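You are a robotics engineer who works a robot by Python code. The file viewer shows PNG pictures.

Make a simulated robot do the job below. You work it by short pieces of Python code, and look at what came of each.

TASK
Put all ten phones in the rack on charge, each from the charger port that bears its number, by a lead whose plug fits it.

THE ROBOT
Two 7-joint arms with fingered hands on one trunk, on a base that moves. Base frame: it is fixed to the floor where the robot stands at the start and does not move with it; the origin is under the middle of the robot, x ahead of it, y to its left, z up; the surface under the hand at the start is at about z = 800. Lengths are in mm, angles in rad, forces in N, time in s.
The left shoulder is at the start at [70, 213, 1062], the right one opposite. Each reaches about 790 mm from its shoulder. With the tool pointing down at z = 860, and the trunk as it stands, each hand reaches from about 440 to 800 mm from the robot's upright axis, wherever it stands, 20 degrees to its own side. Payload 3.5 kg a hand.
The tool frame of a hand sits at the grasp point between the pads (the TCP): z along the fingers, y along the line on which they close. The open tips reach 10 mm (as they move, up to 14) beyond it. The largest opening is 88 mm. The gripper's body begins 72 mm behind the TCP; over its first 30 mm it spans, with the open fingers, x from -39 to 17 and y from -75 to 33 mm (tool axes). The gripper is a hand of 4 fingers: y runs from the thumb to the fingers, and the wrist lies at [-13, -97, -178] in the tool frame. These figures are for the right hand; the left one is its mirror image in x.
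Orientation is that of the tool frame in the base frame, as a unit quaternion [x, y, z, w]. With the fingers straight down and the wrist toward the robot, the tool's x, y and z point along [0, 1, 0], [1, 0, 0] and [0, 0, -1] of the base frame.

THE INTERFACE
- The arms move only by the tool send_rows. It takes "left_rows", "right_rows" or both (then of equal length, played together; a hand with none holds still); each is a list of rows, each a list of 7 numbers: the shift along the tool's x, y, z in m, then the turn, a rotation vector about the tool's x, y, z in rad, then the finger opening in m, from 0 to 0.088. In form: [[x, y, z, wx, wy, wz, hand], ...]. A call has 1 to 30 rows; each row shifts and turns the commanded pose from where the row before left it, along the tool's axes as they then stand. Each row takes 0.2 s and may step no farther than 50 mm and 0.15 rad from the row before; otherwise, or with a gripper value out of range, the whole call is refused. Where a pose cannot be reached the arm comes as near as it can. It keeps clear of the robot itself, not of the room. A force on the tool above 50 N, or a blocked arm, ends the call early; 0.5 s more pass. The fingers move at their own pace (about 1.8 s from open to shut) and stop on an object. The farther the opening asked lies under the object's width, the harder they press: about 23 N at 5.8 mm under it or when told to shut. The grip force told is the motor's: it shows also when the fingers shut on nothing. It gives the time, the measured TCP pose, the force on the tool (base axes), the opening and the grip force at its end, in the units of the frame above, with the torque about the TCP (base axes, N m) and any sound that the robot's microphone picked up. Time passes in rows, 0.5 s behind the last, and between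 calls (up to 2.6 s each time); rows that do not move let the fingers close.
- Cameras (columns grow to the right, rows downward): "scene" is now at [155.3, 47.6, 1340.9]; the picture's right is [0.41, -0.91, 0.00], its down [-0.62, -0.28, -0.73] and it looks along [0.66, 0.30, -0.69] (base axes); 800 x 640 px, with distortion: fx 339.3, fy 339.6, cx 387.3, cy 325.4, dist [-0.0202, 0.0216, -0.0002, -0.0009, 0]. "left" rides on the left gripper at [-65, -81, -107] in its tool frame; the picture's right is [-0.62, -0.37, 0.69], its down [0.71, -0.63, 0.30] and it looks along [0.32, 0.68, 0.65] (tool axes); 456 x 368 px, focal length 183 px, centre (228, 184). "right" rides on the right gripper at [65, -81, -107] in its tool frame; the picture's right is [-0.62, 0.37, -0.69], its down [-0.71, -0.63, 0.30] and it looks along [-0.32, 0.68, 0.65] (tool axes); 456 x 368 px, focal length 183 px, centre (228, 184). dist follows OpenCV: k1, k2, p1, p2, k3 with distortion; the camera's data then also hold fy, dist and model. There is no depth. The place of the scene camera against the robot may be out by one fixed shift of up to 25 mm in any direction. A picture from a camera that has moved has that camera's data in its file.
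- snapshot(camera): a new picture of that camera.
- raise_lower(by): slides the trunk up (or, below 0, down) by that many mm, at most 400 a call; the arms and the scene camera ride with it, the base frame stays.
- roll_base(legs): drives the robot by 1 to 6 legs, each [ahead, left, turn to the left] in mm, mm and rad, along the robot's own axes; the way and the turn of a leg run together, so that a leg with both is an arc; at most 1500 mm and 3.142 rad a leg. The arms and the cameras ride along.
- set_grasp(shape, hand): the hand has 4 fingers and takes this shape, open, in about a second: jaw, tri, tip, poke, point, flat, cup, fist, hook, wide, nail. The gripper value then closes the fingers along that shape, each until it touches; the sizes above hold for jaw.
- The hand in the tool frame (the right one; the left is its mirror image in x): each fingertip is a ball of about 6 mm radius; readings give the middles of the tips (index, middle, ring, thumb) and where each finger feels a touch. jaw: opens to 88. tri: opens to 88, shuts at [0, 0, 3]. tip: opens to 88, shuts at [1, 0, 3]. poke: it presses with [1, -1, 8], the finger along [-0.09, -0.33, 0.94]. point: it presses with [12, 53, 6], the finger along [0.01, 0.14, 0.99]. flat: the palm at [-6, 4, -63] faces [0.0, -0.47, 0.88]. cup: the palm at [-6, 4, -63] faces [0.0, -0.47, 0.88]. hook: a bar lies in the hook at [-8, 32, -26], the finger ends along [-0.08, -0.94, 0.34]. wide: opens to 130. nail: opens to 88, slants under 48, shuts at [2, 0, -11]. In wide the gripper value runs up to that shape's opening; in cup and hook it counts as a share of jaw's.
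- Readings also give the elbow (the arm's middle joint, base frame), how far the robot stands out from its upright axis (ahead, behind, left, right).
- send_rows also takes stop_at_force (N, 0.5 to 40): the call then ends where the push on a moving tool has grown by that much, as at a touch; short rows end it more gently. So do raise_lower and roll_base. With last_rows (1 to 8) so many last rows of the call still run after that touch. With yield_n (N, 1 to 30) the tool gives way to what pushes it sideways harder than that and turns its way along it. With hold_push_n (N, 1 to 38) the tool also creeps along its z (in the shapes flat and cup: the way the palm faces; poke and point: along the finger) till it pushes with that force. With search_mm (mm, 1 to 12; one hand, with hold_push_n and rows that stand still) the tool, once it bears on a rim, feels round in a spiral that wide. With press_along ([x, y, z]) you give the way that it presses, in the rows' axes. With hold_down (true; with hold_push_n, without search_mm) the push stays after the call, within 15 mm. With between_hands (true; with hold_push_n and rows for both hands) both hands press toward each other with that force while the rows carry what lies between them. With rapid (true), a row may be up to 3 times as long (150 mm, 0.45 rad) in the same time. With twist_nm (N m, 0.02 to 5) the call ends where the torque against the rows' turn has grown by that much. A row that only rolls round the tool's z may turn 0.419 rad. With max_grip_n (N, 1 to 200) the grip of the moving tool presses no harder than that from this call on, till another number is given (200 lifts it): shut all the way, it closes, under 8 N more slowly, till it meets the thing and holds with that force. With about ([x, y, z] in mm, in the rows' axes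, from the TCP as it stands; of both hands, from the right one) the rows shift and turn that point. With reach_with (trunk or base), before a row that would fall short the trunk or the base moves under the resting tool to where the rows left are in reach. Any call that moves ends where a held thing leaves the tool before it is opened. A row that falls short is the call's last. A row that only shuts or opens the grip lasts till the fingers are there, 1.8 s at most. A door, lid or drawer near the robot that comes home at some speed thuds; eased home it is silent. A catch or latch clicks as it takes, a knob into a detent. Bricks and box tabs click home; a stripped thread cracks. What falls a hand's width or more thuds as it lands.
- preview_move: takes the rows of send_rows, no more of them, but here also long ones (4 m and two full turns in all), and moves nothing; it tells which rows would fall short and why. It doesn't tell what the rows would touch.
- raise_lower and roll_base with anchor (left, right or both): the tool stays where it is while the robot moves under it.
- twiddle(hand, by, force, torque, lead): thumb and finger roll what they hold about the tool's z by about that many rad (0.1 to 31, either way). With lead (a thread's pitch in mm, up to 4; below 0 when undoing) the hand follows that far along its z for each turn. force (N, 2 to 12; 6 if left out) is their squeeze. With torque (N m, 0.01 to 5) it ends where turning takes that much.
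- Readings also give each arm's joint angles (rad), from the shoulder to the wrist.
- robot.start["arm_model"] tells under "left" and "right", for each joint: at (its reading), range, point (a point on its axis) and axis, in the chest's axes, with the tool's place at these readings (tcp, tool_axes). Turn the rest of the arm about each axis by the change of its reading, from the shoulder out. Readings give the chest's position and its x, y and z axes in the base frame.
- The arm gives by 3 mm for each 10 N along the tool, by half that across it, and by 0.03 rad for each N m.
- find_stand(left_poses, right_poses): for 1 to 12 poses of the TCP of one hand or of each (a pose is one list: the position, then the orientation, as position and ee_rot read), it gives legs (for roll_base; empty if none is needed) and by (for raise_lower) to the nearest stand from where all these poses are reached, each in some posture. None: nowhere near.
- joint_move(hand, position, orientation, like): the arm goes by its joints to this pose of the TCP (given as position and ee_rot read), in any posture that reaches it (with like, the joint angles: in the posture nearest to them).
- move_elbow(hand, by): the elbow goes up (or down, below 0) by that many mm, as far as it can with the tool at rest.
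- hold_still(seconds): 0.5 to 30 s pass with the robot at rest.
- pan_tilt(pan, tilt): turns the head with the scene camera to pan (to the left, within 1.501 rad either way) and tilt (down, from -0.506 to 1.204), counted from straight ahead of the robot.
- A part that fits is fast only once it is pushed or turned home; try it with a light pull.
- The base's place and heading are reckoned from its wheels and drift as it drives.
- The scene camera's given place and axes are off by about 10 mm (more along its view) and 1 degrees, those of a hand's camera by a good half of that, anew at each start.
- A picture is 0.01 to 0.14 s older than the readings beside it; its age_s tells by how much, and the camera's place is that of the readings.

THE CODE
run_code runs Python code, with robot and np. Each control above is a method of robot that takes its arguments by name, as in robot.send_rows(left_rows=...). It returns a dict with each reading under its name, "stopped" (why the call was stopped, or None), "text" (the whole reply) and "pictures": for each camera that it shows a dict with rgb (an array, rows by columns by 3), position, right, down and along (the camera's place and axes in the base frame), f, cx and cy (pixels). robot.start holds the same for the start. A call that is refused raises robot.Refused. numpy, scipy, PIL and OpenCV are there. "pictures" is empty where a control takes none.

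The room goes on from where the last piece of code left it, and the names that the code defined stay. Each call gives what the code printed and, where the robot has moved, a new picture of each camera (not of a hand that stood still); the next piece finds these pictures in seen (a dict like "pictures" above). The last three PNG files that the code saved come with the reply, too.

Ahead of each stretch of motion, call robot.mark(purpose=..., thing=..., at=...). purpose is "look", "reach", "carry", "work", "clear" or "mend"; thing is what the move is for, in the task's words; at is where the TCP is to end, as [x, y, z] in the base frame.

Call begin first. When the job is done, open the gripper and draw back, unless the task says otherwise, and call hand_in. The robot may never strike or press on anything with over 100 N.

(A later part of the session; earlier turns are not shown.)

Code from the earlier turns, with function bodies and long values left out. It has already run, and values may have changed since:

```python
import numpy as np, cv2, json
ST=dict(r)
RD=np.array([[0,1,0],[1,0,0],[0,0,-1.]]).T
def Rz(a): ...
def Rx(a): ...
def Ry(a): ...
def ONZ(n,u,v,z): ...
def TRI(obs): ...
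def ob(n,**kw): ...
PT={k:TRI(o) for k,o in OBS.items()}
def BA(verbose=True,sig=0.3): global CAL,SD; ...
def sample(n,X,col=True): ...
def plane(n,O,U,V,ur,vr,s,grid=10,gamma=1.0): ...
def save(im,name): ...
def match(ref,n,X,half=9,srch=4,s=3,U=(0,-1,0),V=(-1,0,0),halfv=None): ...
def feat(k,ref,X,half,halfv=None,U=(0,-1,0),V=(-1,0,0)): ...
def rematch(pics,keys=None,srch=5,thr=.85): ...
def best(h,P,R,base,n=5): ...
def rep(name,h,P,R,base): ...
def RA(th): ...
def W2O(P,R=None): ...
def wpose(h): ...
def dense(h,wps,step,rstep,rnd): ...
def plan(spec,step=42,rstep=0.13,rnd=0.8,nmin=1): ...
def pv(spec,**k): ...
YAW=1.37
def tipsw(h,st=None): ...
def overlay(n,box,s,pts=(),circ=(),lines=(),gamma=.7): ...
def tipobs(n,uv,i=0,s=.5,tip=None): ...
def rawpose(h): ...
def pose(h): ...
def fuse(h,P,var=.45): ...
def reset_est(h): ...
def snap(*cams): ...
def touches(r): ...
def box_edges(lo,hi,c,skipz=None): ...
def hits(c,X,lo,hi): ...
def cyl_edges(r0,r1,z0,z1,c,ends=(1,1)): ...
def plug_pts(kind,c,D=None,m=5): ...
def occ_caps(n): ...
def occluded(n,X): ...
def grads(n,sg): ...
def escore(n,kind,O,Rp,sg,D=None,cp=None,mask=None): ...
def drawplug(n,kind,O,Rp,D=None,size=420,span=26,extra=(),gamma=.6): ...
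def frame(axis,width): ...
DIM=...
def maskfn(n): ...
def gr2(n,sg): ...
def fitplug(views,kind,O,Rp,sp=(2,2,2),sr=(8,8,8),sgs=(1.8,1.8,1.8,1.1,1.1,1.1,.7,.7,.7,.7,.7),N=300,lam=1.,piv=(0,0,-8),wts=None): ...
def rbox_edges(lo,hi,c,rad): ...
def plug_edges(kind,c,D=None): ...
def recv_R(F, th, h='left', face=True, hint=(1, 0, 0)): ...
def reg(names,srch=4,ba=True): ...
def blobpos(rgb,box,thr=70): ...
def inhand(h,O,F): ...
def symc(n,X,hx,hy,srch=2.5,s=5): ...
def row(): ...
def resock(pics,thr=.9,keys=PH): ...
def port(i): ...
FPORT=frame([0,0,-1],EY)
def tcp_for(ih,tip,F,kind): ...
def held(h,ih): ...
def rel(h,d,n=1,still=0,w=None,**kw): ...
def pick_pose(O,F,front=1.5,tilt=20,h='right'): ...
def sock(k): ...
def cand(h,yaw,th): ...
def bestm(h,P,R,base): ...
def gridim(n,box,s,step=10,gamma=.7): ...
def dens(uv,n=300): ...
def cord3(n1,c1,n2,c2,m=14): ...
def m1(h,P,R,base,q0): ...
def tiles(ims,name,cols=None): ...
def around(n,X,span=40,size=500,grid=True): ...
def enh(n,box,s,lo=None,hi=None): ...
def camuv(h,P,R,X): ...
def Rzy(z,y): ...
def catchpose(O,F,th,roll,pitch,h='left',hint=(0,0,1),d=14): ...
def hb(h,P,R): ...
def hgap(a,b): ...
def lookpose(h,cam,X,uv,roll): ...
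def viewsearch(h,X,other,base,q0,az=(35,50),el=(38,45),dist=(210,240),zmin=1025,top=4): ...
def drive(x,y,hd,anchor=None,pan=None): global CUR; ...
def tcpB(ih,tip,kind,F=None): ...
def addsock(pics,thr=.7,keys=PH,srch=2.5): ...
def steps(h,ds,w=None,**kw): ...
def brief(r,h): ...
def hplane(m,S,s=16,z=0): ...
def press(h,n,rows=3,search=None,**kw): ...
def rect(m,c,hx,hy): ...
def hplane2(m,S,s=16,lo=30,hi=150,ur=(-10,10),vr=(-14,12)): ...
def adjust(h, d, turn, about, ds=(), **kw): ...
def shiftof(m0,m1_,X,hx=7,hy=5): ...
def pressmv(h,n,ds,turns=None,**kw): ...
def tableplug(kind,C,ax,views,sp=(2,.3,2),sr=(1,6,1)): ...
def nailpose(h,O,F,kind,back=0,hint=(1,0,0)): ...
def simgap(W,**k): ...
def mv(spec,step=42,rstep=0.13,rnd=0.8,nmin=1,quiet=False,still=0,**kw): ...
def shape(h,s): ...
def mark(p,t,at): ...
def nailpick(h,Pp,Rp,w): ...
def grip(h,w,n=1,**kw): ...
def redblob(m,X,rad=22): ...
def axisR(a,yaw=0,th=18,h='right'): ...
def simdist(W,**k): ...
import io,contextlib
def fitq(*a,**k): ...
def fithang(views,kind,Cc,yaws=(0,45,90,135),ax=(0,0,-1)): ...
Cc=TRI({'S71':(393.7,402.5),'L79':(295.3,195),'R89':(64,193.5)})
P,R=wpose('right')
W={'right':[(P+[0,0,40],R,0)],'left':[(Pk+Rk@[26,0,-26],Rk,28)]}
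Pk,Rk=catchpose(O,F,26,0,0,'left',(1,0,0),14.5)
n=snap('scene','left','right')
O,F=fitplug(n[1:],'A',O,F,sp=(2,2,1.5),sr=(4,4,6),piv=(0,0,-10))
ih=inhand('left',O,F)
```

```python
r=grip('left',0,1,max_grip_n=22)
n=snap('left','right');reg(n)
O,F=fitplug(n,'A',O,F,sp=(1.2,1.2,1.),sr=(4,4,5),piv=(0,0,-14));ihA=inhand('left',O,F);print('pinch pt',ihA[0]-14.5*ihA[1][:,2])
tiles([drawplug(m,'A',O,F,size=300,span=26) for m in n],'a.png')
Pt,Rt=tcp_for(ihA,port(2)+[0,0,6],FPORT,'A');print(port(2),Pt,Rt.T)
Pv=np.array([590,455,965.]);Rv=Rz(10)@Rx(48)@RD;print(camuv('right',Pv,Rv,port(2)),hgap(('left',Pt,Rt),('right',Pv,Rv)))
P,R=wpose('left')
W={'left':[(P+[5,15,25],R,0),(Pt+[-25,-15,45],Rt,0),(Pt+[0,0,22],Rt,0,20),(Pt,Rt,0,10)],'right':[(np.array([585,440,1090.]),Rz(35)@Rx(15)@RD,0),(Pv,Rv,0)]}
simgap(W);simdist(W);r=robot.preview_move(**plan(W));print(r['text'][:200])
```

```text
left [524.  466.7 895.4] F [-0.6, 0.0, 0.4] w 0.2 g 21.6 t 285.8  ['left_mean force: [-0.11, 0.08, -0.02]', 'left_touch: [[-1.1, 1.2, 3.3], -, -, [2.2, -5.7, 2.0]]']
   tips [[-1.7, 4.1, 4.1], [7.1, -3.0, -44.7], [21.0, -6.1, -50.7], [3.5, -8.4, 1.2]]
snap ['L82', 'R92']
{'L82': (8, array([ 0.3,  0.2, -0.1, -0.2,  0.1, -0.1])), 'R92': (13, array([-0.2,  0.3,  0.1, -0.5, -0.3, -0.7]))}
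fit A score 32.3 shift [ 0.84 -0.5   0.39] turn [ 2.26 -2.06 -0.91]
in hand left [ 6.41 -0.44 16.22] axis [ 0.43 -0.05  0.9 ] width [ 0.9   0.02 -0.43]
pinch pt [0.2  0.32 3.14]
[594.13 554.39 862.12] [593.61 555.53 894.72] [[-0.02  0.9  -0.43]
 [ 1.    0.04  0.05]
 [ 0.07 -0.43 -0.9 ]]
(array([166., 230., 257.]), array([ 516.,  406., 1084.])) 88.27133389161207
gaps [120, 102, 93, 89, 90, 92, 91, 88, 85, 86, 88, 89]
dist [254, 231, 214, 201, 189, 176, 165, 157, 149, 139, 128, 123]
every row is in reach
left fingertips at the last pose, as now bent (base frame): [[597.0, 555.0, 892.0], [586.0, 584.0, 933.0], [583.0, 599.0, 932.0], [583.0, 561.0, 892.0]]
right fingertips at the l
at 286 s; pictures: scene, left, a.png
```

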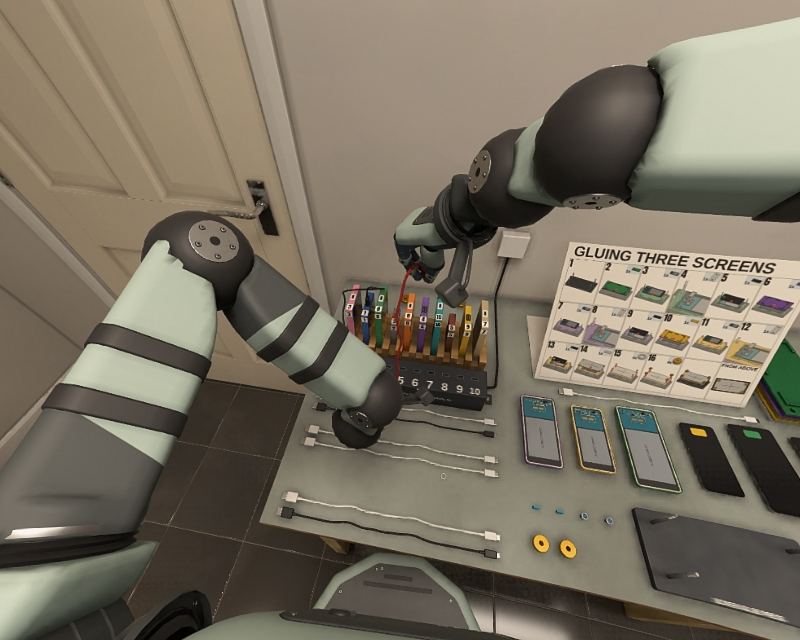

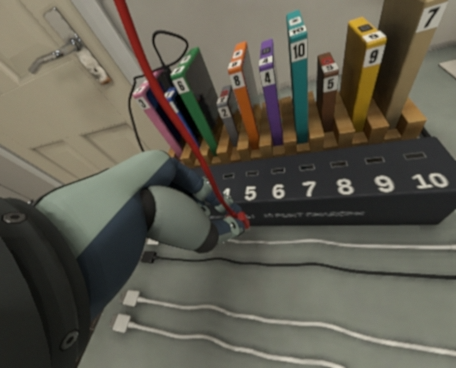

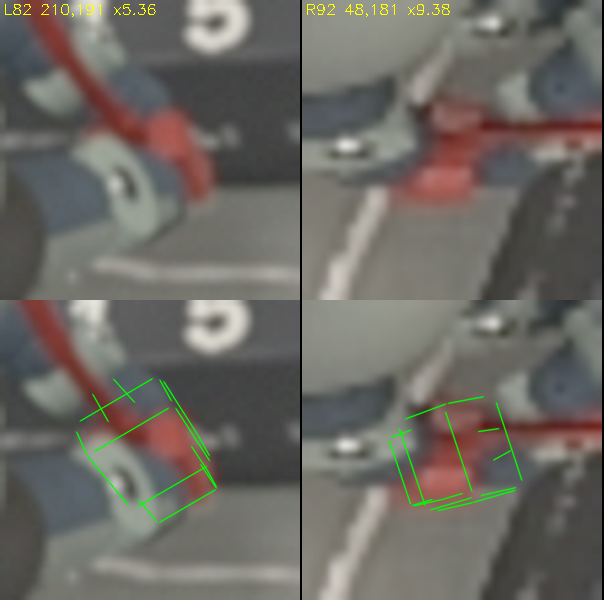

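```python
r=grip('left',0,5,max_grip_n=8)
n=snap('left','right');reg(n)
tiles([around(m,O+[0,0,10],24,400,False) for m in ['L81','L82',n[0]]]+[around(m,O+[0,0,10],24,400,False) for m in ['R91','R92',n[1]]],'a.png',3)
```

```text
left [524.  466.7 895.4] F [0.3, -0.5, -0.2] w 1.8 g 7.8 t 287.0  ['left_mean force: [0.22, -0.06, -0.09]', 'left_touch: [[-4.0, 0.4, 4.1], -, -, [-1.7, -6.5, 2.9]]']
   tips [[-5.0, 5.0, 3.7], [6.8, -2.2, -48.8], [20.9, -3.4, -54.3], [-1.1, -10.3, 1.9]]
snap ['L83', 'R93']
{'L83': (8, array([ 0.2,  0.2, -0.1, -0.2,  0.1, -0.1])), 'R93': (13, array([-0.2,  0.3,  0.1, -0.4, -0.3, -0.7]))}
at 287 s; pictures: scene, a.png
```

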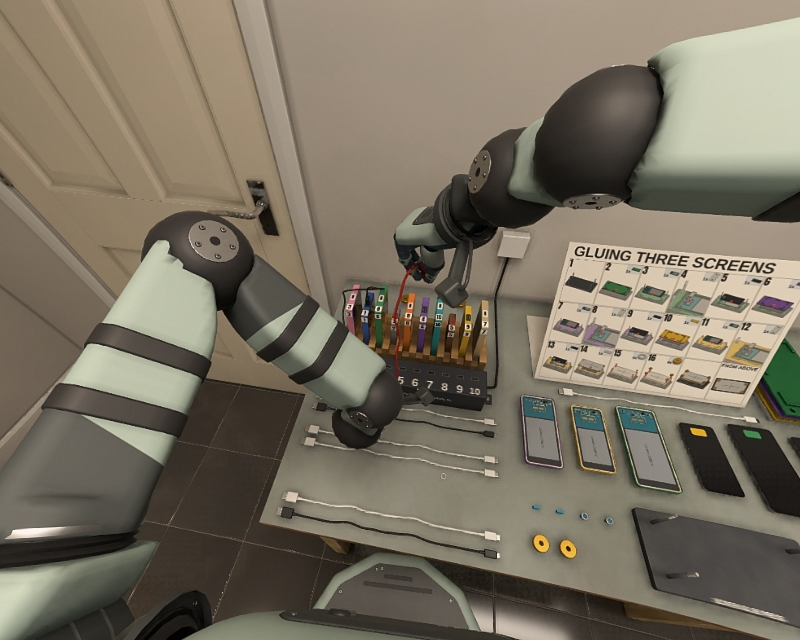

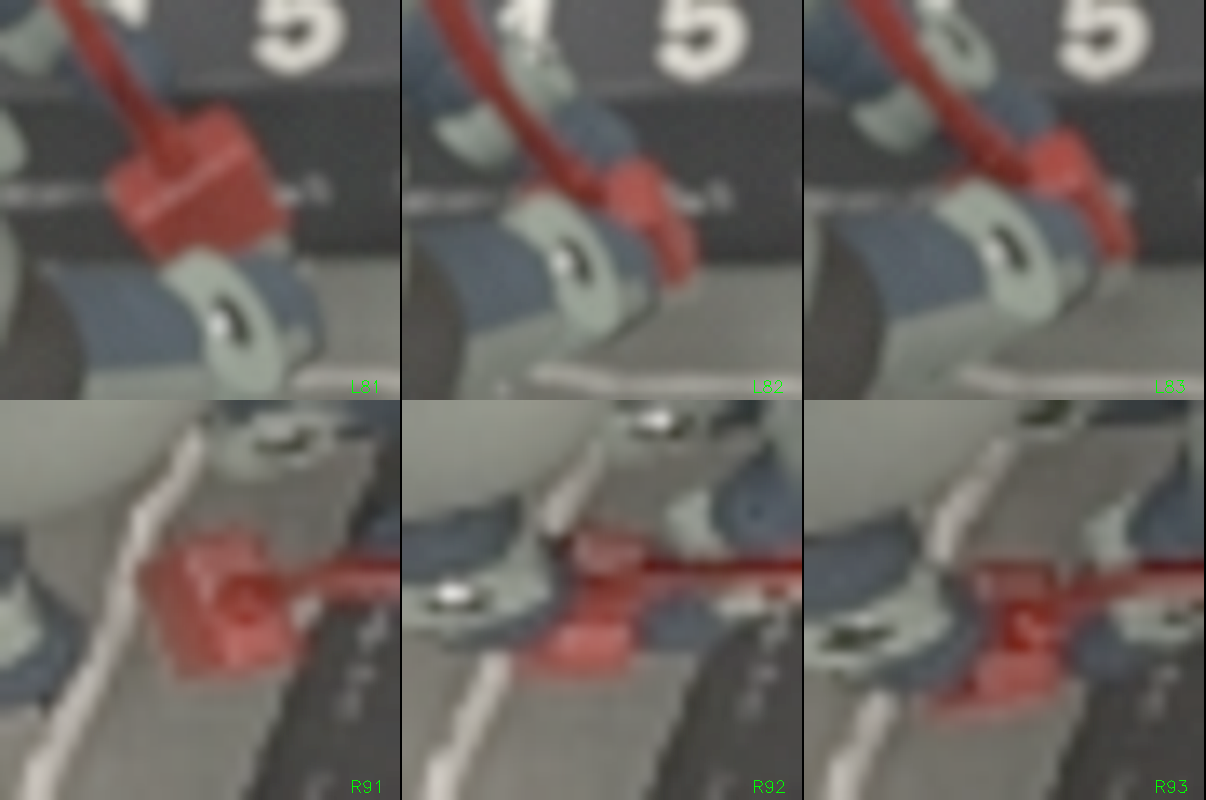

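```python
mark('mend','charger plug for port 2',wpose('left')[0])
r=grip('left',16,6)
n=snap('left','right');reg(n)
O,F=fitplug(n,'A',O,F,sp=(2,2,1.),sr=(4,4,8),piv=(0,0,-14));ih=inhand('left',O,F);print('pinch pt',ih[0]-14.5*ih[1][:,2])
tiles([drawplug(m,'A',O,F,size=300,span=26) for m in n],'a.png')
```

```text
left [524.  466.7 895.4] F [-0.5, 0.6, 0.1] w 15.9 g 0.1 t 289.4  ['left_mean force: [-0.11, -0.06, 0.02]']
   tips [[-0.4, 14.3, 4.2], [7.1, -2.5, -40.5], [21.2, -6.5, -45.2], [-0.6, -15.9, 2.7]]
snap ['L84', 'R94']
{'L84': (8, array([ 0.2,  0.2, -0.1, -0.2,  0.1, -0.2])), 'R94': (13, array([-0.2,  0.3,  0.1, -0.4, -0.3, -0.6]))}
fit A score 46.0 shift [-2.59 -0.47  0.29] turn [-0.72  0.84  0.67]
in hand left [ 4.41 -0.77 17.47] axis [ 0.44 -0.04  0.9 ] width [ 0.9   0.03 -0.44]
pinch pt [-1.99 -0.2   4.47]
at 289 s; pictures: scene, left, a.png
```

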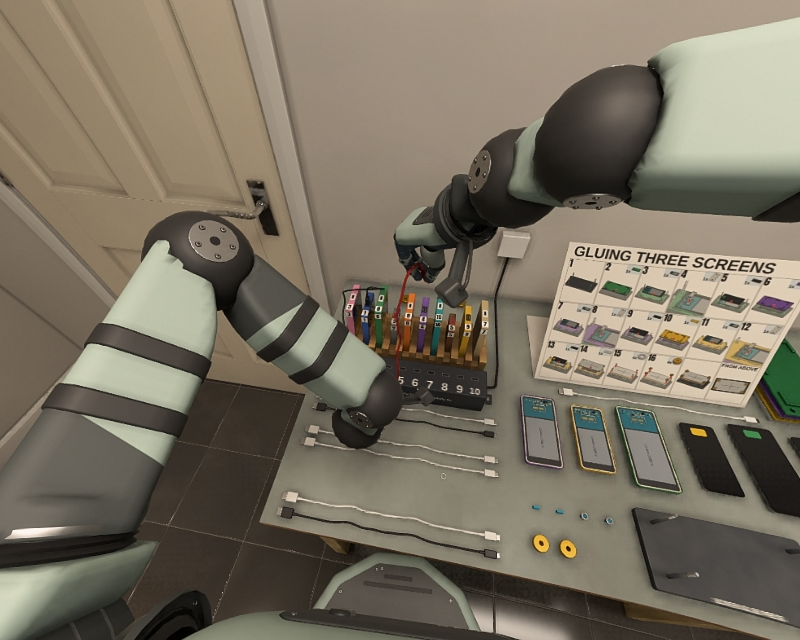

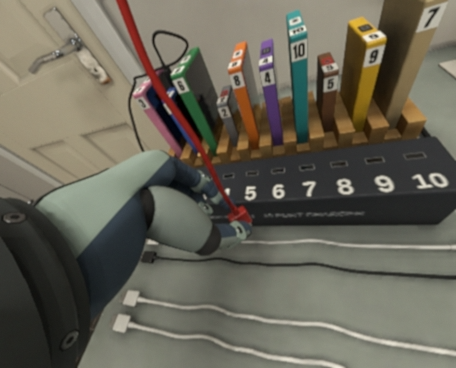

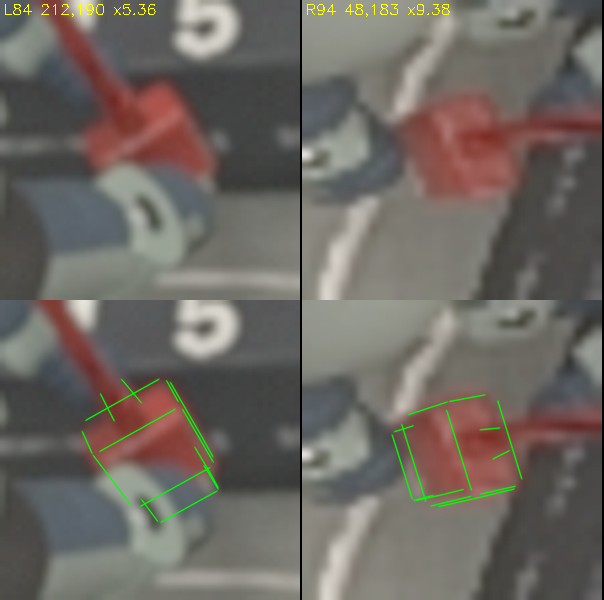

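```python
P,R=wpose('left');d=ih[0]-12.5*ih[1][:,2]-[0,0,3]
r=steps('left',[R@d,[0,0,0]]);r=grip('left',0,1,max_grip_n=12)
n=snap('left','right');reg(n)
O,F=fitplug(n,'A',O,F,sp=(1.2,1.2,1.),sr=(5,5,8),piv=(0,0,-12));ihA=inhand('left',O,F);print('pinch pt',ihA[0]-12.5*ihA[1][:,2])
tiles([drawplug(m,'A',O,F,size=300,span=26) for m in n],'a.png')
```

```text
left [524.6 465.3 893.1] F [-0.2, 0.2, 0.1] w 15.9 g 0.0 t 290.0  []
   moved [ 0.54 -1.41 -2.33]
left [524.6 465.3 893.1] F [-0.1, -0.2, -0.3] w 4.4 g 12.0 t 291.5  ['left_mean force: [0.07, 0.03, 0.01]', 'left_touch: [[-1.9, 2.3, 3.2], -, -, [-1.0, -4.7, 2.1]]']
   tips [[-2.2, 5.2, 2.8], [7.3, -2.5, -45.2], [21.7, -5.8, -51.6], [0.5, -9.7, 2.0]]
snap ['L85', 'R95']
{'L85': (8, array([ 0.2, -0.7, -0.1,  0.4, -0. ,  0. ])), 'R95': (13, array([-0.2,  0.2,  0.1, -0.4, -0.3, -0.6]))}
fit A score 35.6 shift [-0.37 -1.06  0.41] turn [-0.86  0.27  4.37]
in hand left [ 4.37 -0.95 14.97] axis [ 0.45 -0.03  0.9 ] width [ 0.89  0.11 -0.44]
pinch pt [-1.19 -0.63  3.78]
at 291 s; pictures: scene, left, a.png
```

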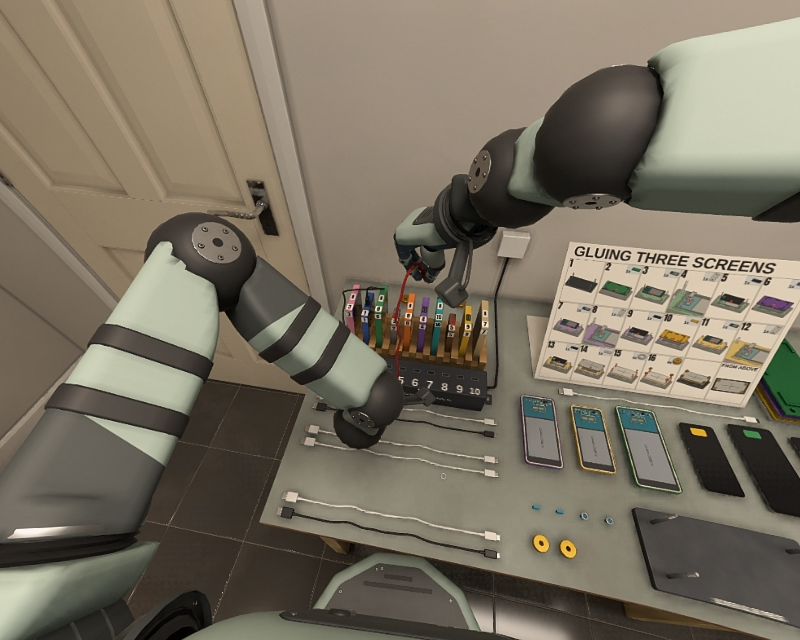

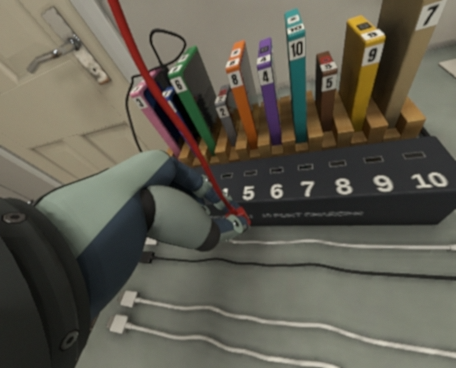

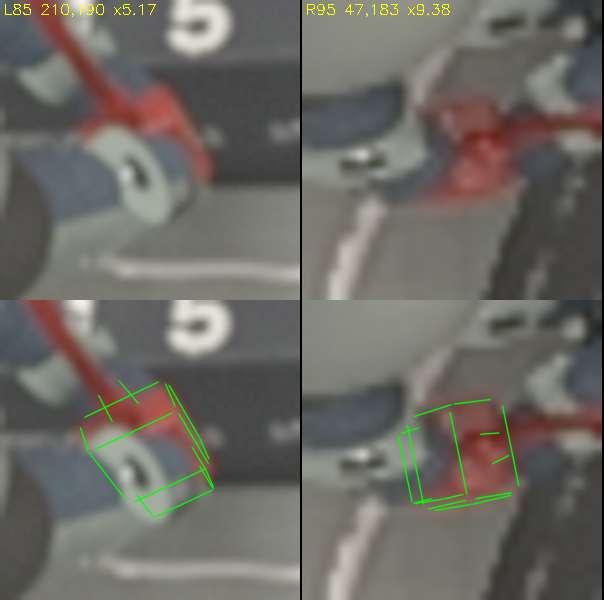

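```python
Pt,Rt=tcp_for(ihA,port(2)+[0,0,6],FPORT,'A');P,R=wpose('left')
W={'left':[(P+[5,15,25],R,0),(Pt+[-25,-15,45],Rt,0),(Pt+[0,0,22],Rt,0,20),(Pt,Rt,0,10)],'right':[(np.array([585,440,1090.]),Rz(35)@Rx(15)@RD,0),(Pv,Rv,0)]}
mark('carry','charger plug to port 2',Pt)
r=mv(W,step=32,still=1)
n=snap('scene','left','right');reg(n);print(ST['left_fingertips'],ST['right_fingertips'])
O,F=held('left',ihA)
O,F=fitplug([n[1],n[2]],'A',O,F,sp=(1.2,1.2,1.),sr=(4,4,6),piv=(0,0,-12));ihA=inhand('left',O,F);print('tip-port',O+9.2*F[:,2]-port(2),F.T)
tiles([drawplug(m,'A',O,F,size=420,span=30,extra=[(port(2),1)]) for m in n],'a.png')
```

```text
left [594.4 556.9 892.6] F [1.7, 1.0, 0.8] w 4.4 g 11.7 t 294.4  ['left_touch: [[-1.1, 3.4, 3.3], -, -, [-0.4, -4.2, 2.2]]']
   err [ 0.2 -0.6 -0.2] [ 0.3  0.4 -0.3] q [1.9, 0.6, 0.6, 1.9, 0.1, 0.4, -0.4]
right [589.9 454.9 965.1] F [0.4, -1.1, 0.5] w 2.9 g 4.5 t 294.4  ['right_touch: [[4.2, 3.9, 3.4], [-3.7, 4.4, 2.1], -, [1.4, -2.0, 2.9]]']
   err [-0.2 -0.1  0.2] [-0.3 -0.4  0.3] q [1.7, 0.6, 1.0, 1.9, 0.1, 0.4, -0.4]
snap ['S74', 'L86', 'R96']
{'S74': (25, array([-0.3,  0. , -0.1, -0.2, -1.3,  0.7])), 'L86': (9, array([-0.1, -0.4, -0.3,  0.4,  0.1, -0. ])), 'R96': (13, array([ 0. , -0.2, -0.2, -0.2, -0.8, -0.2]))}
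[[-2.2, 5.2, 2.8], [8.1, -2.6, -47.9], [21.3, -3.9, -55.0], [0.5, -9.7, 2.0]] [[7.3, 5.8, 2.6], [-7.4, 7.2, 2.9], [-21.0, -3.2, -53.1], [0.5, -6.5, 1.6]]
fit A score 51.5 shift [ 0.34 -0.61  0.28] turn [-1.23 -0.53  1.88]
in hand left [ 4.72 -1.29 15.09] axis [ 0.43 -0.01  0.9 ] width [ 0.89  0.14 -0.43]
tip-port [-0.48  0.16  5.63] [[ 0.02  1.   -0.01]
 [ 1.   -0.02  0.02]
 [ 0.02 -0.01 -1.  ]]
at 295 s; pictures: scene, right, left, a.png
```

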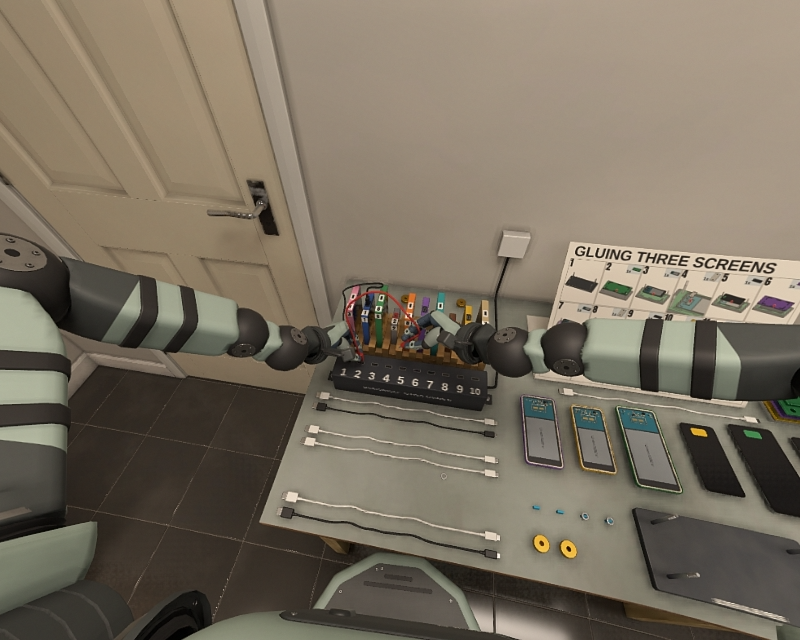

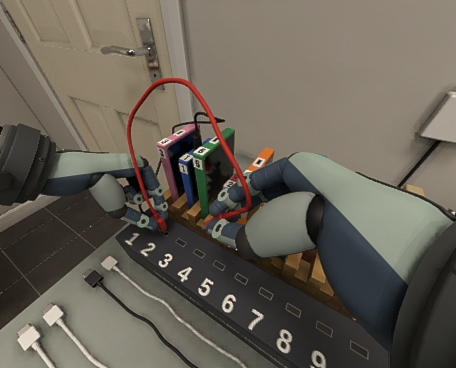

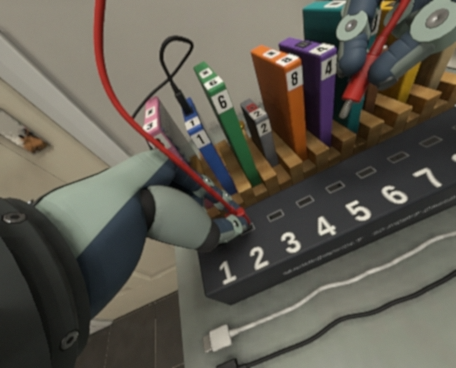

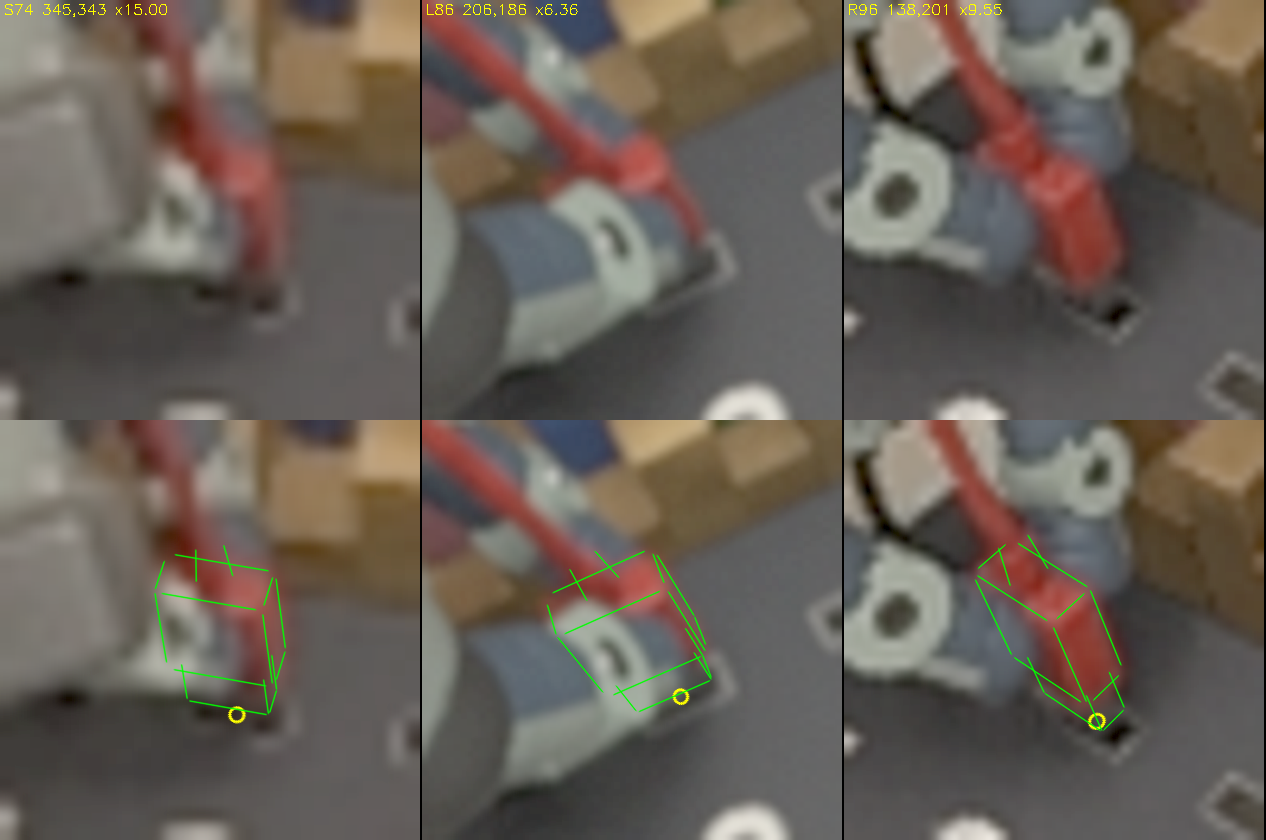

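```python
mark('work','charger plug into port 2',Pt-[0,0,15])
r=steps('left',[[.45,-.15,-2.5],[0,0,-1.5],[0,0,-1.5],[0,0,-1.5],[0,0,-1.5],[0,0,-1.5]],stop_at_force=3)
r=press('left',16,7,max_grip_n=15);print(ST['left_fingertips'])
n=snap('scene','left','right');reg(n)
O,F=held('left',ihA);print('tip-port',O+9.2*F[:,2]-port(2))
tiles([drawplug(m,'A',O,F,size=350,span=30,extra=[(port(2),1)]) for m in n],'a.png')
```

```text
left [595.6 557.3 888.1] F [0.5, 0.0, 1.7] w 4.4 g 12.2 t 296.1 stopped in row 6 (left hand): the force on the tool changed by as much ['left_touch: [[-1.0, 2.9, 1.8], -, -, [-0.3, -4.8, 2.2]]']
   moved [ 1.49  0.21 -4.52]
left [597.7 555.1 882.1] F [0.6, 0.5, 13.6] w 3.1 g 15.1 t 297.7  ['left_mean force: [0.26, -0.16, 10.53]', 'left_touch: [[-2.3, 2.8, 3.2], -, -, [-1.6, -4.7, 2.1]]']
   moved [ 2.09 -2.21 -6.  ]
[[-2.3, 4.5, 3.9], [6.9, -0.6, -49.2], [21.3, -3.9, -55.0], [-0.5, -8.8, 1.5]]
snap ['S75', 'L87', 'R97']
{'S75': (25, array([-0.3,  0. , -0.1, -0.2, -1.3,  0.9])), 'L87': (8, array([-0.5, -0.3, -0.7,  0.2,  0.1,  0.1])), 'R97': (13, array([-0.1,  0.1, -1. , -0.7, -0.7,  0.5]))}
tip-port [ 2.78 -2.07 -5.15]
at 298 s; pictures: scene, left, a.png
```

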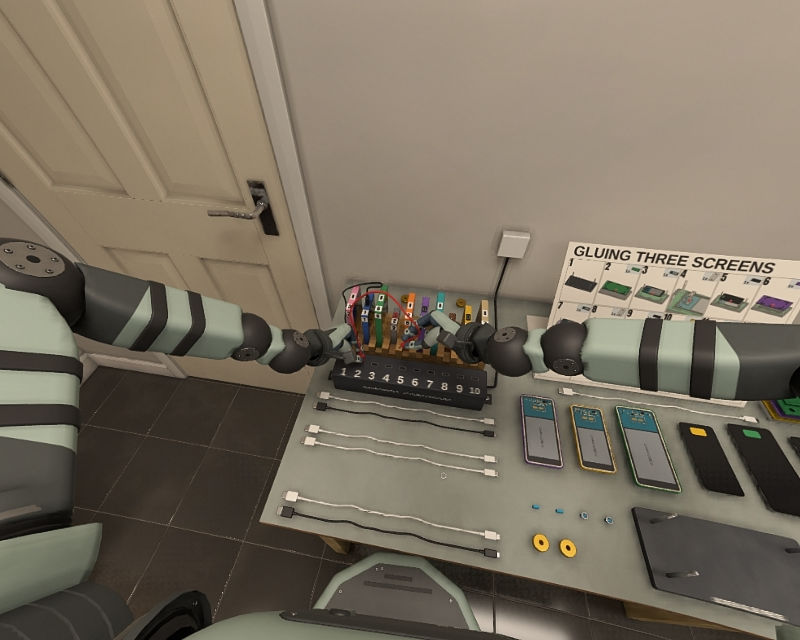

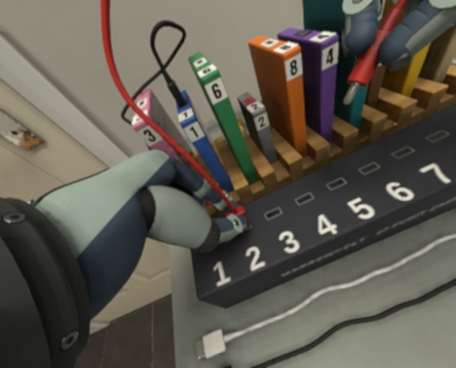

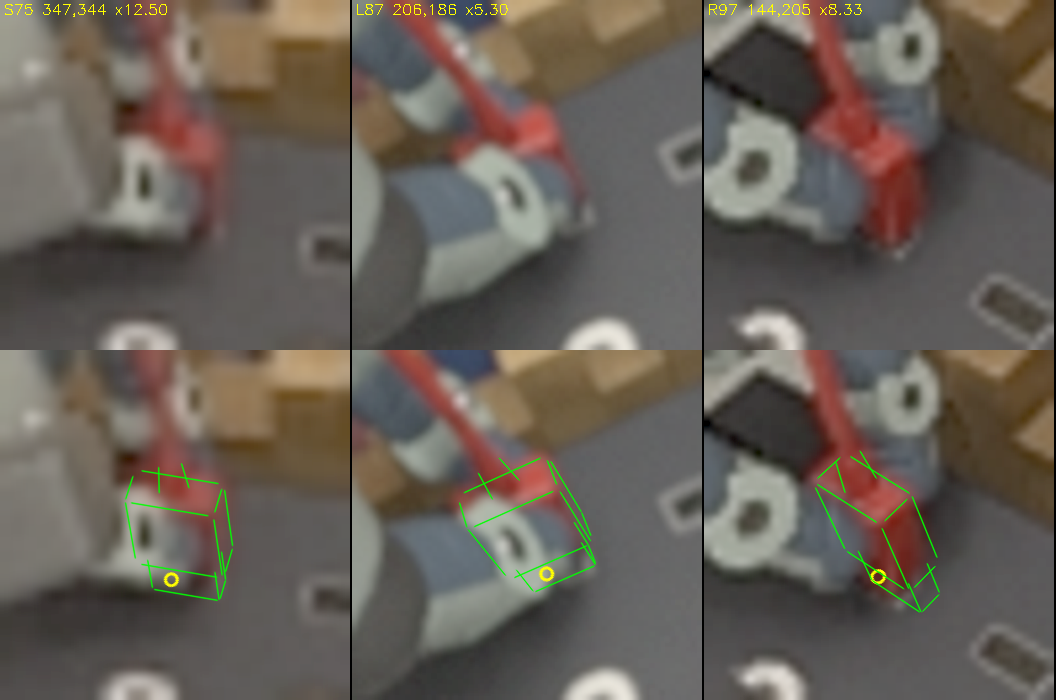

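```python
r=pressmv('left',17,[[-1.3,1,0],[-1.3,1,0]]+[[0,0,0]]*4);print(ST['left_fingertips'])
n=snap('scene','left','right');reg(n)
O,F=held('left',ihA);print('tip-port',O+9.2*F[:,2]-port(2))
tiles([drawplug(m,'A',O,F,size=350,span=30,extra=[(port(2),1)]) for m in n],'a.png')
```

```text
left [594.2 557.3 878.4] F [2.7, -0.9, 14.2] w 2.9 g 14.8 t 299.2  ['left_mean force: [2.63, -1.21, 13.62]', 'left_touch: [[-1.4, 3.1, 3.4], -, -, [-1.4, -5.3, 1.6]]', 'heard: snap']
   moved [-2.99  2.22 -3.41]
[[-2.3, 4.5, 3.9], [6.9, -0.6, -49.2], [21.3, -3.9, -55.0], [-0.5, -8.8, 1.5]]
snap ['S76', 'L88', 'R98']
{'S76': (25, array([-0.3,  0. , -0. , -0.2, -1.3,  0.7])), 'L88': (8, array([ 0.4, -0.7,  0.4,  0.6,  0.2, -0.1])), 'R98': (13, array([ 0.2,  0. , -1. , -0.6, -0.6,  0.3]))}
tip-port [ 0.23  0.08 -8.01]
at 299 s; pictures: scene, left, a.png
```

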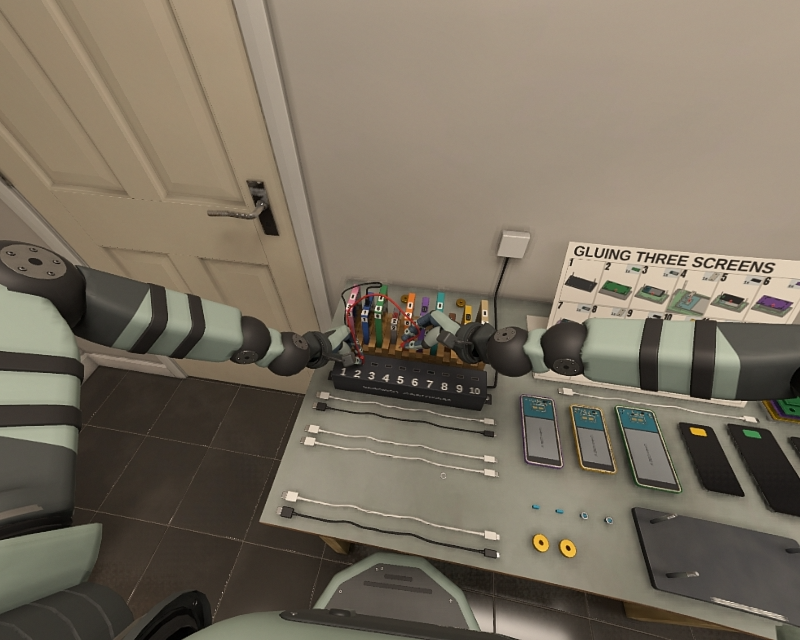

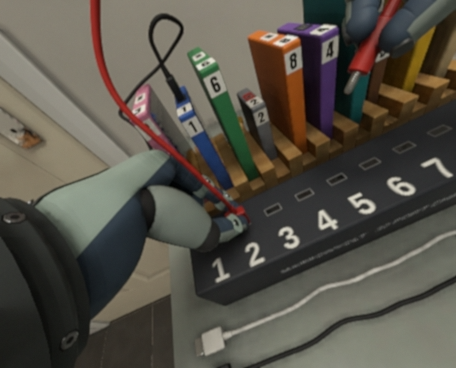

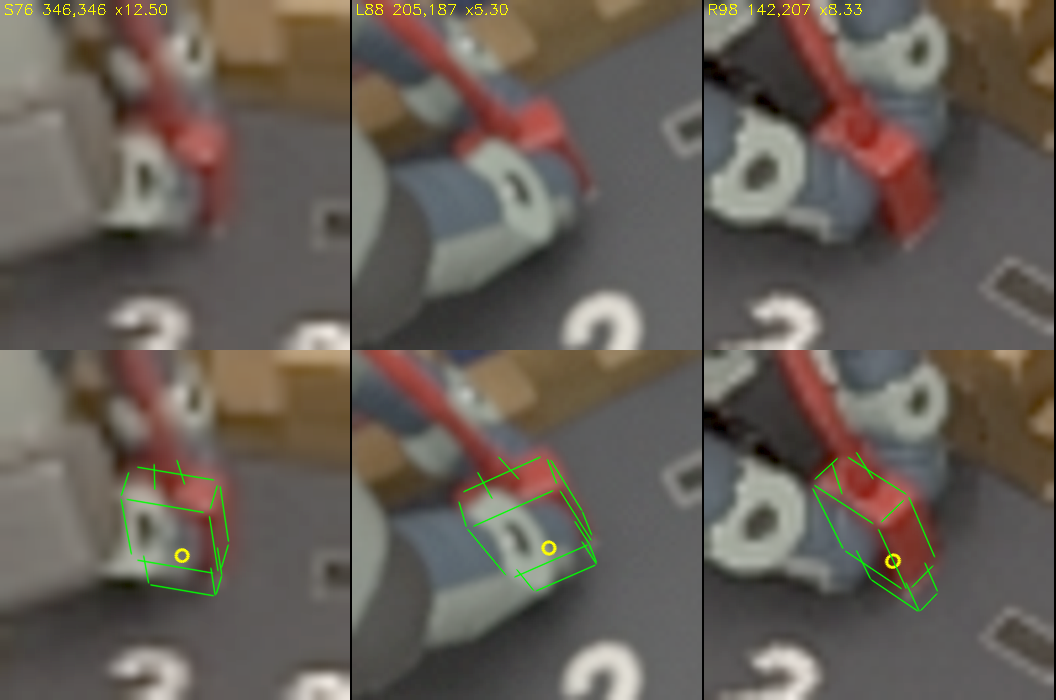

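```python
r=steps('left',[[1.5,-1,5],[1,-.7,4],[0,0,3],[0,0,0],[0,0,0]])
P,R=wpose('right');views=['L86','L87','L88','S75','R97']
res=[]
for a in([0,0,1],[-.15,0,1],[-.15,.1,1],[-.15,-.1,1]):
    Fi=frame(R@a,[1,0,0]);O,F,s=fitq(views,'P',P+R@[0,.5,3]+13*Fi[:,2],Fi,sp=(1.2,1.2,2.5),sr=(7,7,.1),piv=(0,0,-13));res.append((s,O,F));print(s,end=' ');inhand('right',O,F)
s,O,F=max(res,key=lambda r:r[0]);ihB=inhand('right',O,F)
tiles([drawplug(m,'P',O,F,size=400,span=24) for m in ['L86','L88','S75','R97']],'a.png')
```

```text
left [595.5 558.1 881.4] F [2.8, -2.5, -2.3] w 2.2 g 14.3 t 300.2  ['left_mean force: [2.36, -2.12, -1.49]', 'left_touch: [[-1.6, 2.5, 2.6], -, -, [0.1, -5.0, 1.9]]']
   moved [0.95 0.95 2.44]
337.8 in hand right [-0.48 -0.42 17.13] axis [-0.1  -0.12  0.99] width [-0.13  0.99  0.1 ]
338.2 in hand right [-0.6  -0.36 17.12] axis [-0.11 -0.11  0.99] width [-0.16  0.98  0.1 ]
335.8 in hand right [-0.7  -0.28 17.11] axis [-0.11 -0.11  0.99] width [-0.16  0.98  0.09]
339.1 in hand right [-0.56 -0.38 17.13] axis [-0.11 -0.11  0.99] width [-0.16  0.98  0.1 ]
in hand right [-0.56 -0.38 17.13] axis [-0.11 -0.11  0.99] width [-0.16  0.98  0.1 ]
at 300 s; pictures: scene, a.png
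```

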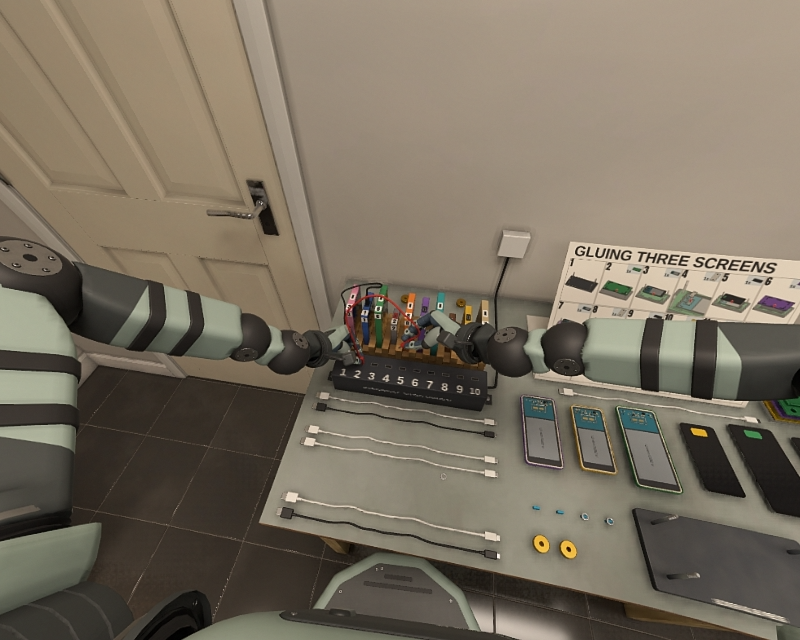

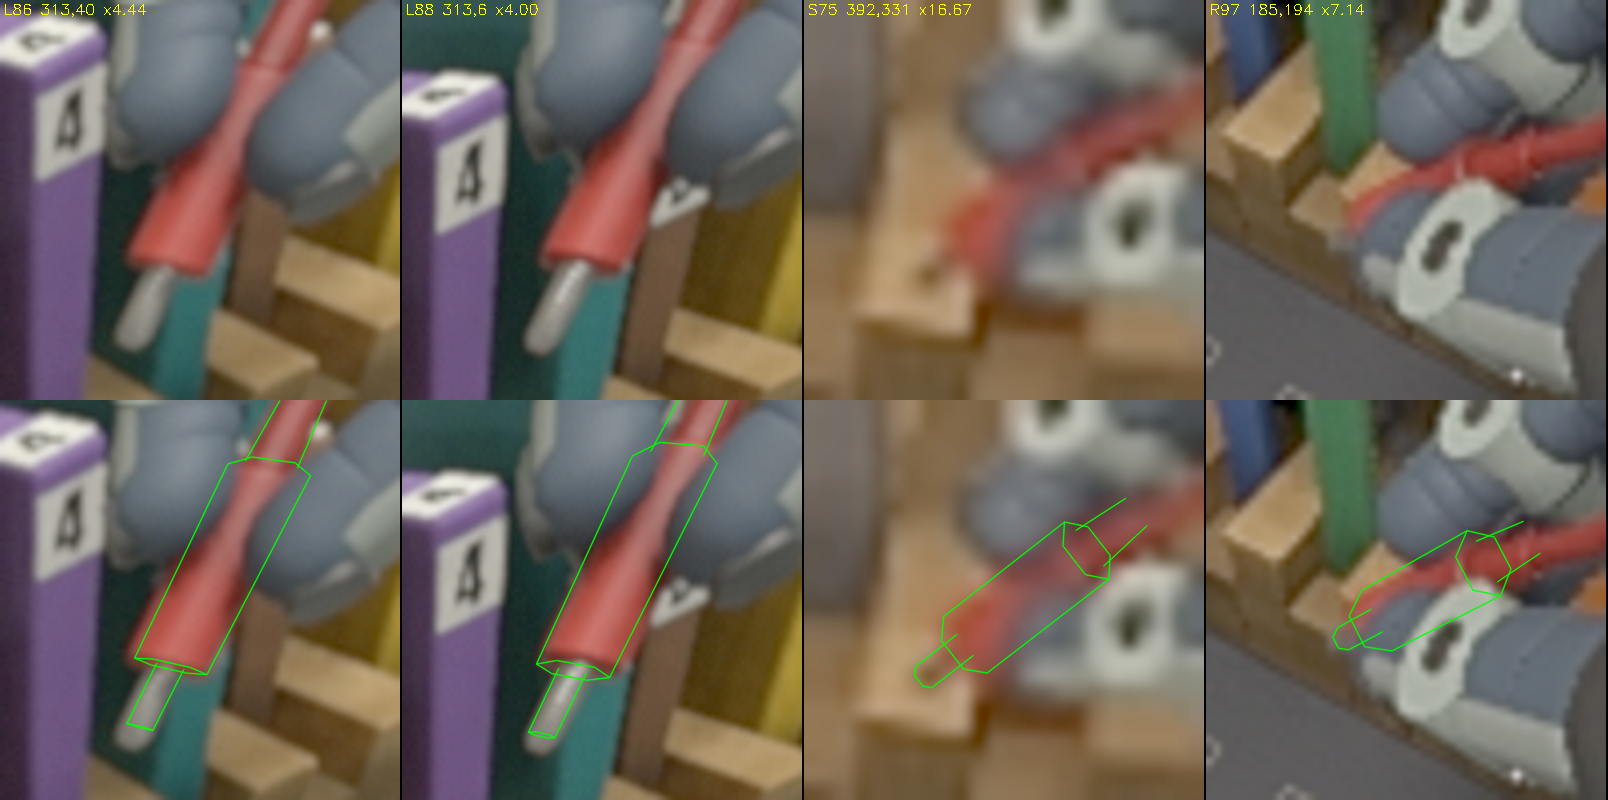

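```python
DIM['P'].update(l=9.3,w=3.5,t=3.5,W=8.6,T=8.6)
mark('clear','charger plug in port 2',[560,615,1000])
r=steps('left',[[-1,1,-1.5],[0,0,0]],w=20)
P,R=wpose('left');Rl=Rz(18)@Ry(-18)@Rx(-26)@RD;Pl=np.array([565,612,1000.])
S=PT['grey'].copy();print(S,SD['grey'],camuv('left',Pl,Rl,S))
def tcpP(ih,tip,yaw=0,axis=(0,0,-1)):
    o,f=ih;R=frame(axis,Rz(YAW+yaw)@[1,0,0])@frame(f[:,2],[0,1,0]).T;return tip-np.array(axis)*DIM['P']['l']-R@o,R
Pt,Rt=tcpP(ihB,S+[0,0,8]);print(Pt,Rt.T)
W={'left':[(P-35*R[:,2],R,22,20),(P-110*R[:,2]+[-5,0,0],R,22),(Pl,Rl,22)]}
r=mv(W,step=36)
W={'right':[(np.array([610,465,1010.]),Rz(5)@Rx(25)@RD,0),(Pt+[-8,-3,62],Rt,0)]}
mark('carry','barrel plug to phone 2',Pt);r=mv(W,step=30)
n=snap('scene','left','right');reg(n);addsock(n,keys=['grey','green','orange','purple','teal','brown','yellow','beige']);BA(False);print(PT['grey'],SD['grey'])
O,F=held('right',ihB)
O,F=fitplug(n,'P',O,F,sp=(1,1,1),sr=(4,4,.1),piv=(0,0,-13));ihB=inhand('right',O,F)
tiles([drawplug(m,'P',O,F,size=400,span=30) for m in n],'a.png')
```

```text
left [593.6 559.6 883.1] F [0.7, -2.0, 4.2] w 17.6 g 0.0 t 301.1  []
   moved [-1.89  1.51  1.7 ]
[687.85 496.42 920.56] [0.55 0.27 0.6 ] (array([334., 168., 255.]), array([ 459.,  565., 1093.]))
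[686.31 495.04 954.88] [[-0.04  0.99  0.11]
 [ 0.99  0.02  0.11]
 [ 0.11  0.11 -0.99]]
left [565.2 611.8 999.1] F [-0.2, -0.8, 0.3] w 20.9 g 0.0 t 303.5  []
   err [ 0.3 -0.3 -1.5] [-0.2  0.1  0.2] q [2.2, 0.9, 0.5, 2.3, 0.1, 0.8, -0.5]
right [ 677.9  491.3 1017.3] F [-0.2, -0.6, 0.2] w 0.9 g 4.2 t 306.1  ['right_touch: [[3.3, 3.3, 3.7], [-3.5, 3.8, 4.5], -, [0.5, -1.4, 2.9]]']
   err [-0.8 -1.7  0.8] [-0.1  0.1 -0.2] q [2.0, -0.1, 1.0, 1.4, 0.9, 0.2, -0.0]
snap ['S77', 'L89', 'R99']
{'S77': (25, array([-0.3, -0. , -0. , -0.1, -1.4,  0.7])), 'L89': (5, array([ 0.2, -0.1,  0.5,  0.7, -0. ,  0.2])), 'R99': (0, array([0., 0., 0., 0., 0., 0.]))}
S77 [('green', [0.4, -0.1]), ('orange', [-0.1, -0.2]), ('teal', [0.0, -0.1]), ('yellow', [-0.0, -0.2]), ('beige', [-0.3, -0.1])]
L89 [('orange', [0.2, -0.2]), ('purple', [-1.0, -0.1]), ('teal', [0.4, -0.2])]
R99 [('purple', [0.9, -0.1]), ('teal', [1.1, -0.2]), ('beige', [1.0, -0.3])]
[687.85 496.41 920.56] [0.55 0.27 0.6 ]
fit P score 45.8 shift [-0.45  0.65  0.09] turn [ 2.23  2.26 -0.  ]
in hand right [-0.71 -0.35 17.19] axis [-0.08 -0.07  0.99] width [-0.16  0.99  0.06]
at 306 s; pictures: scene, right, left, a.png
```

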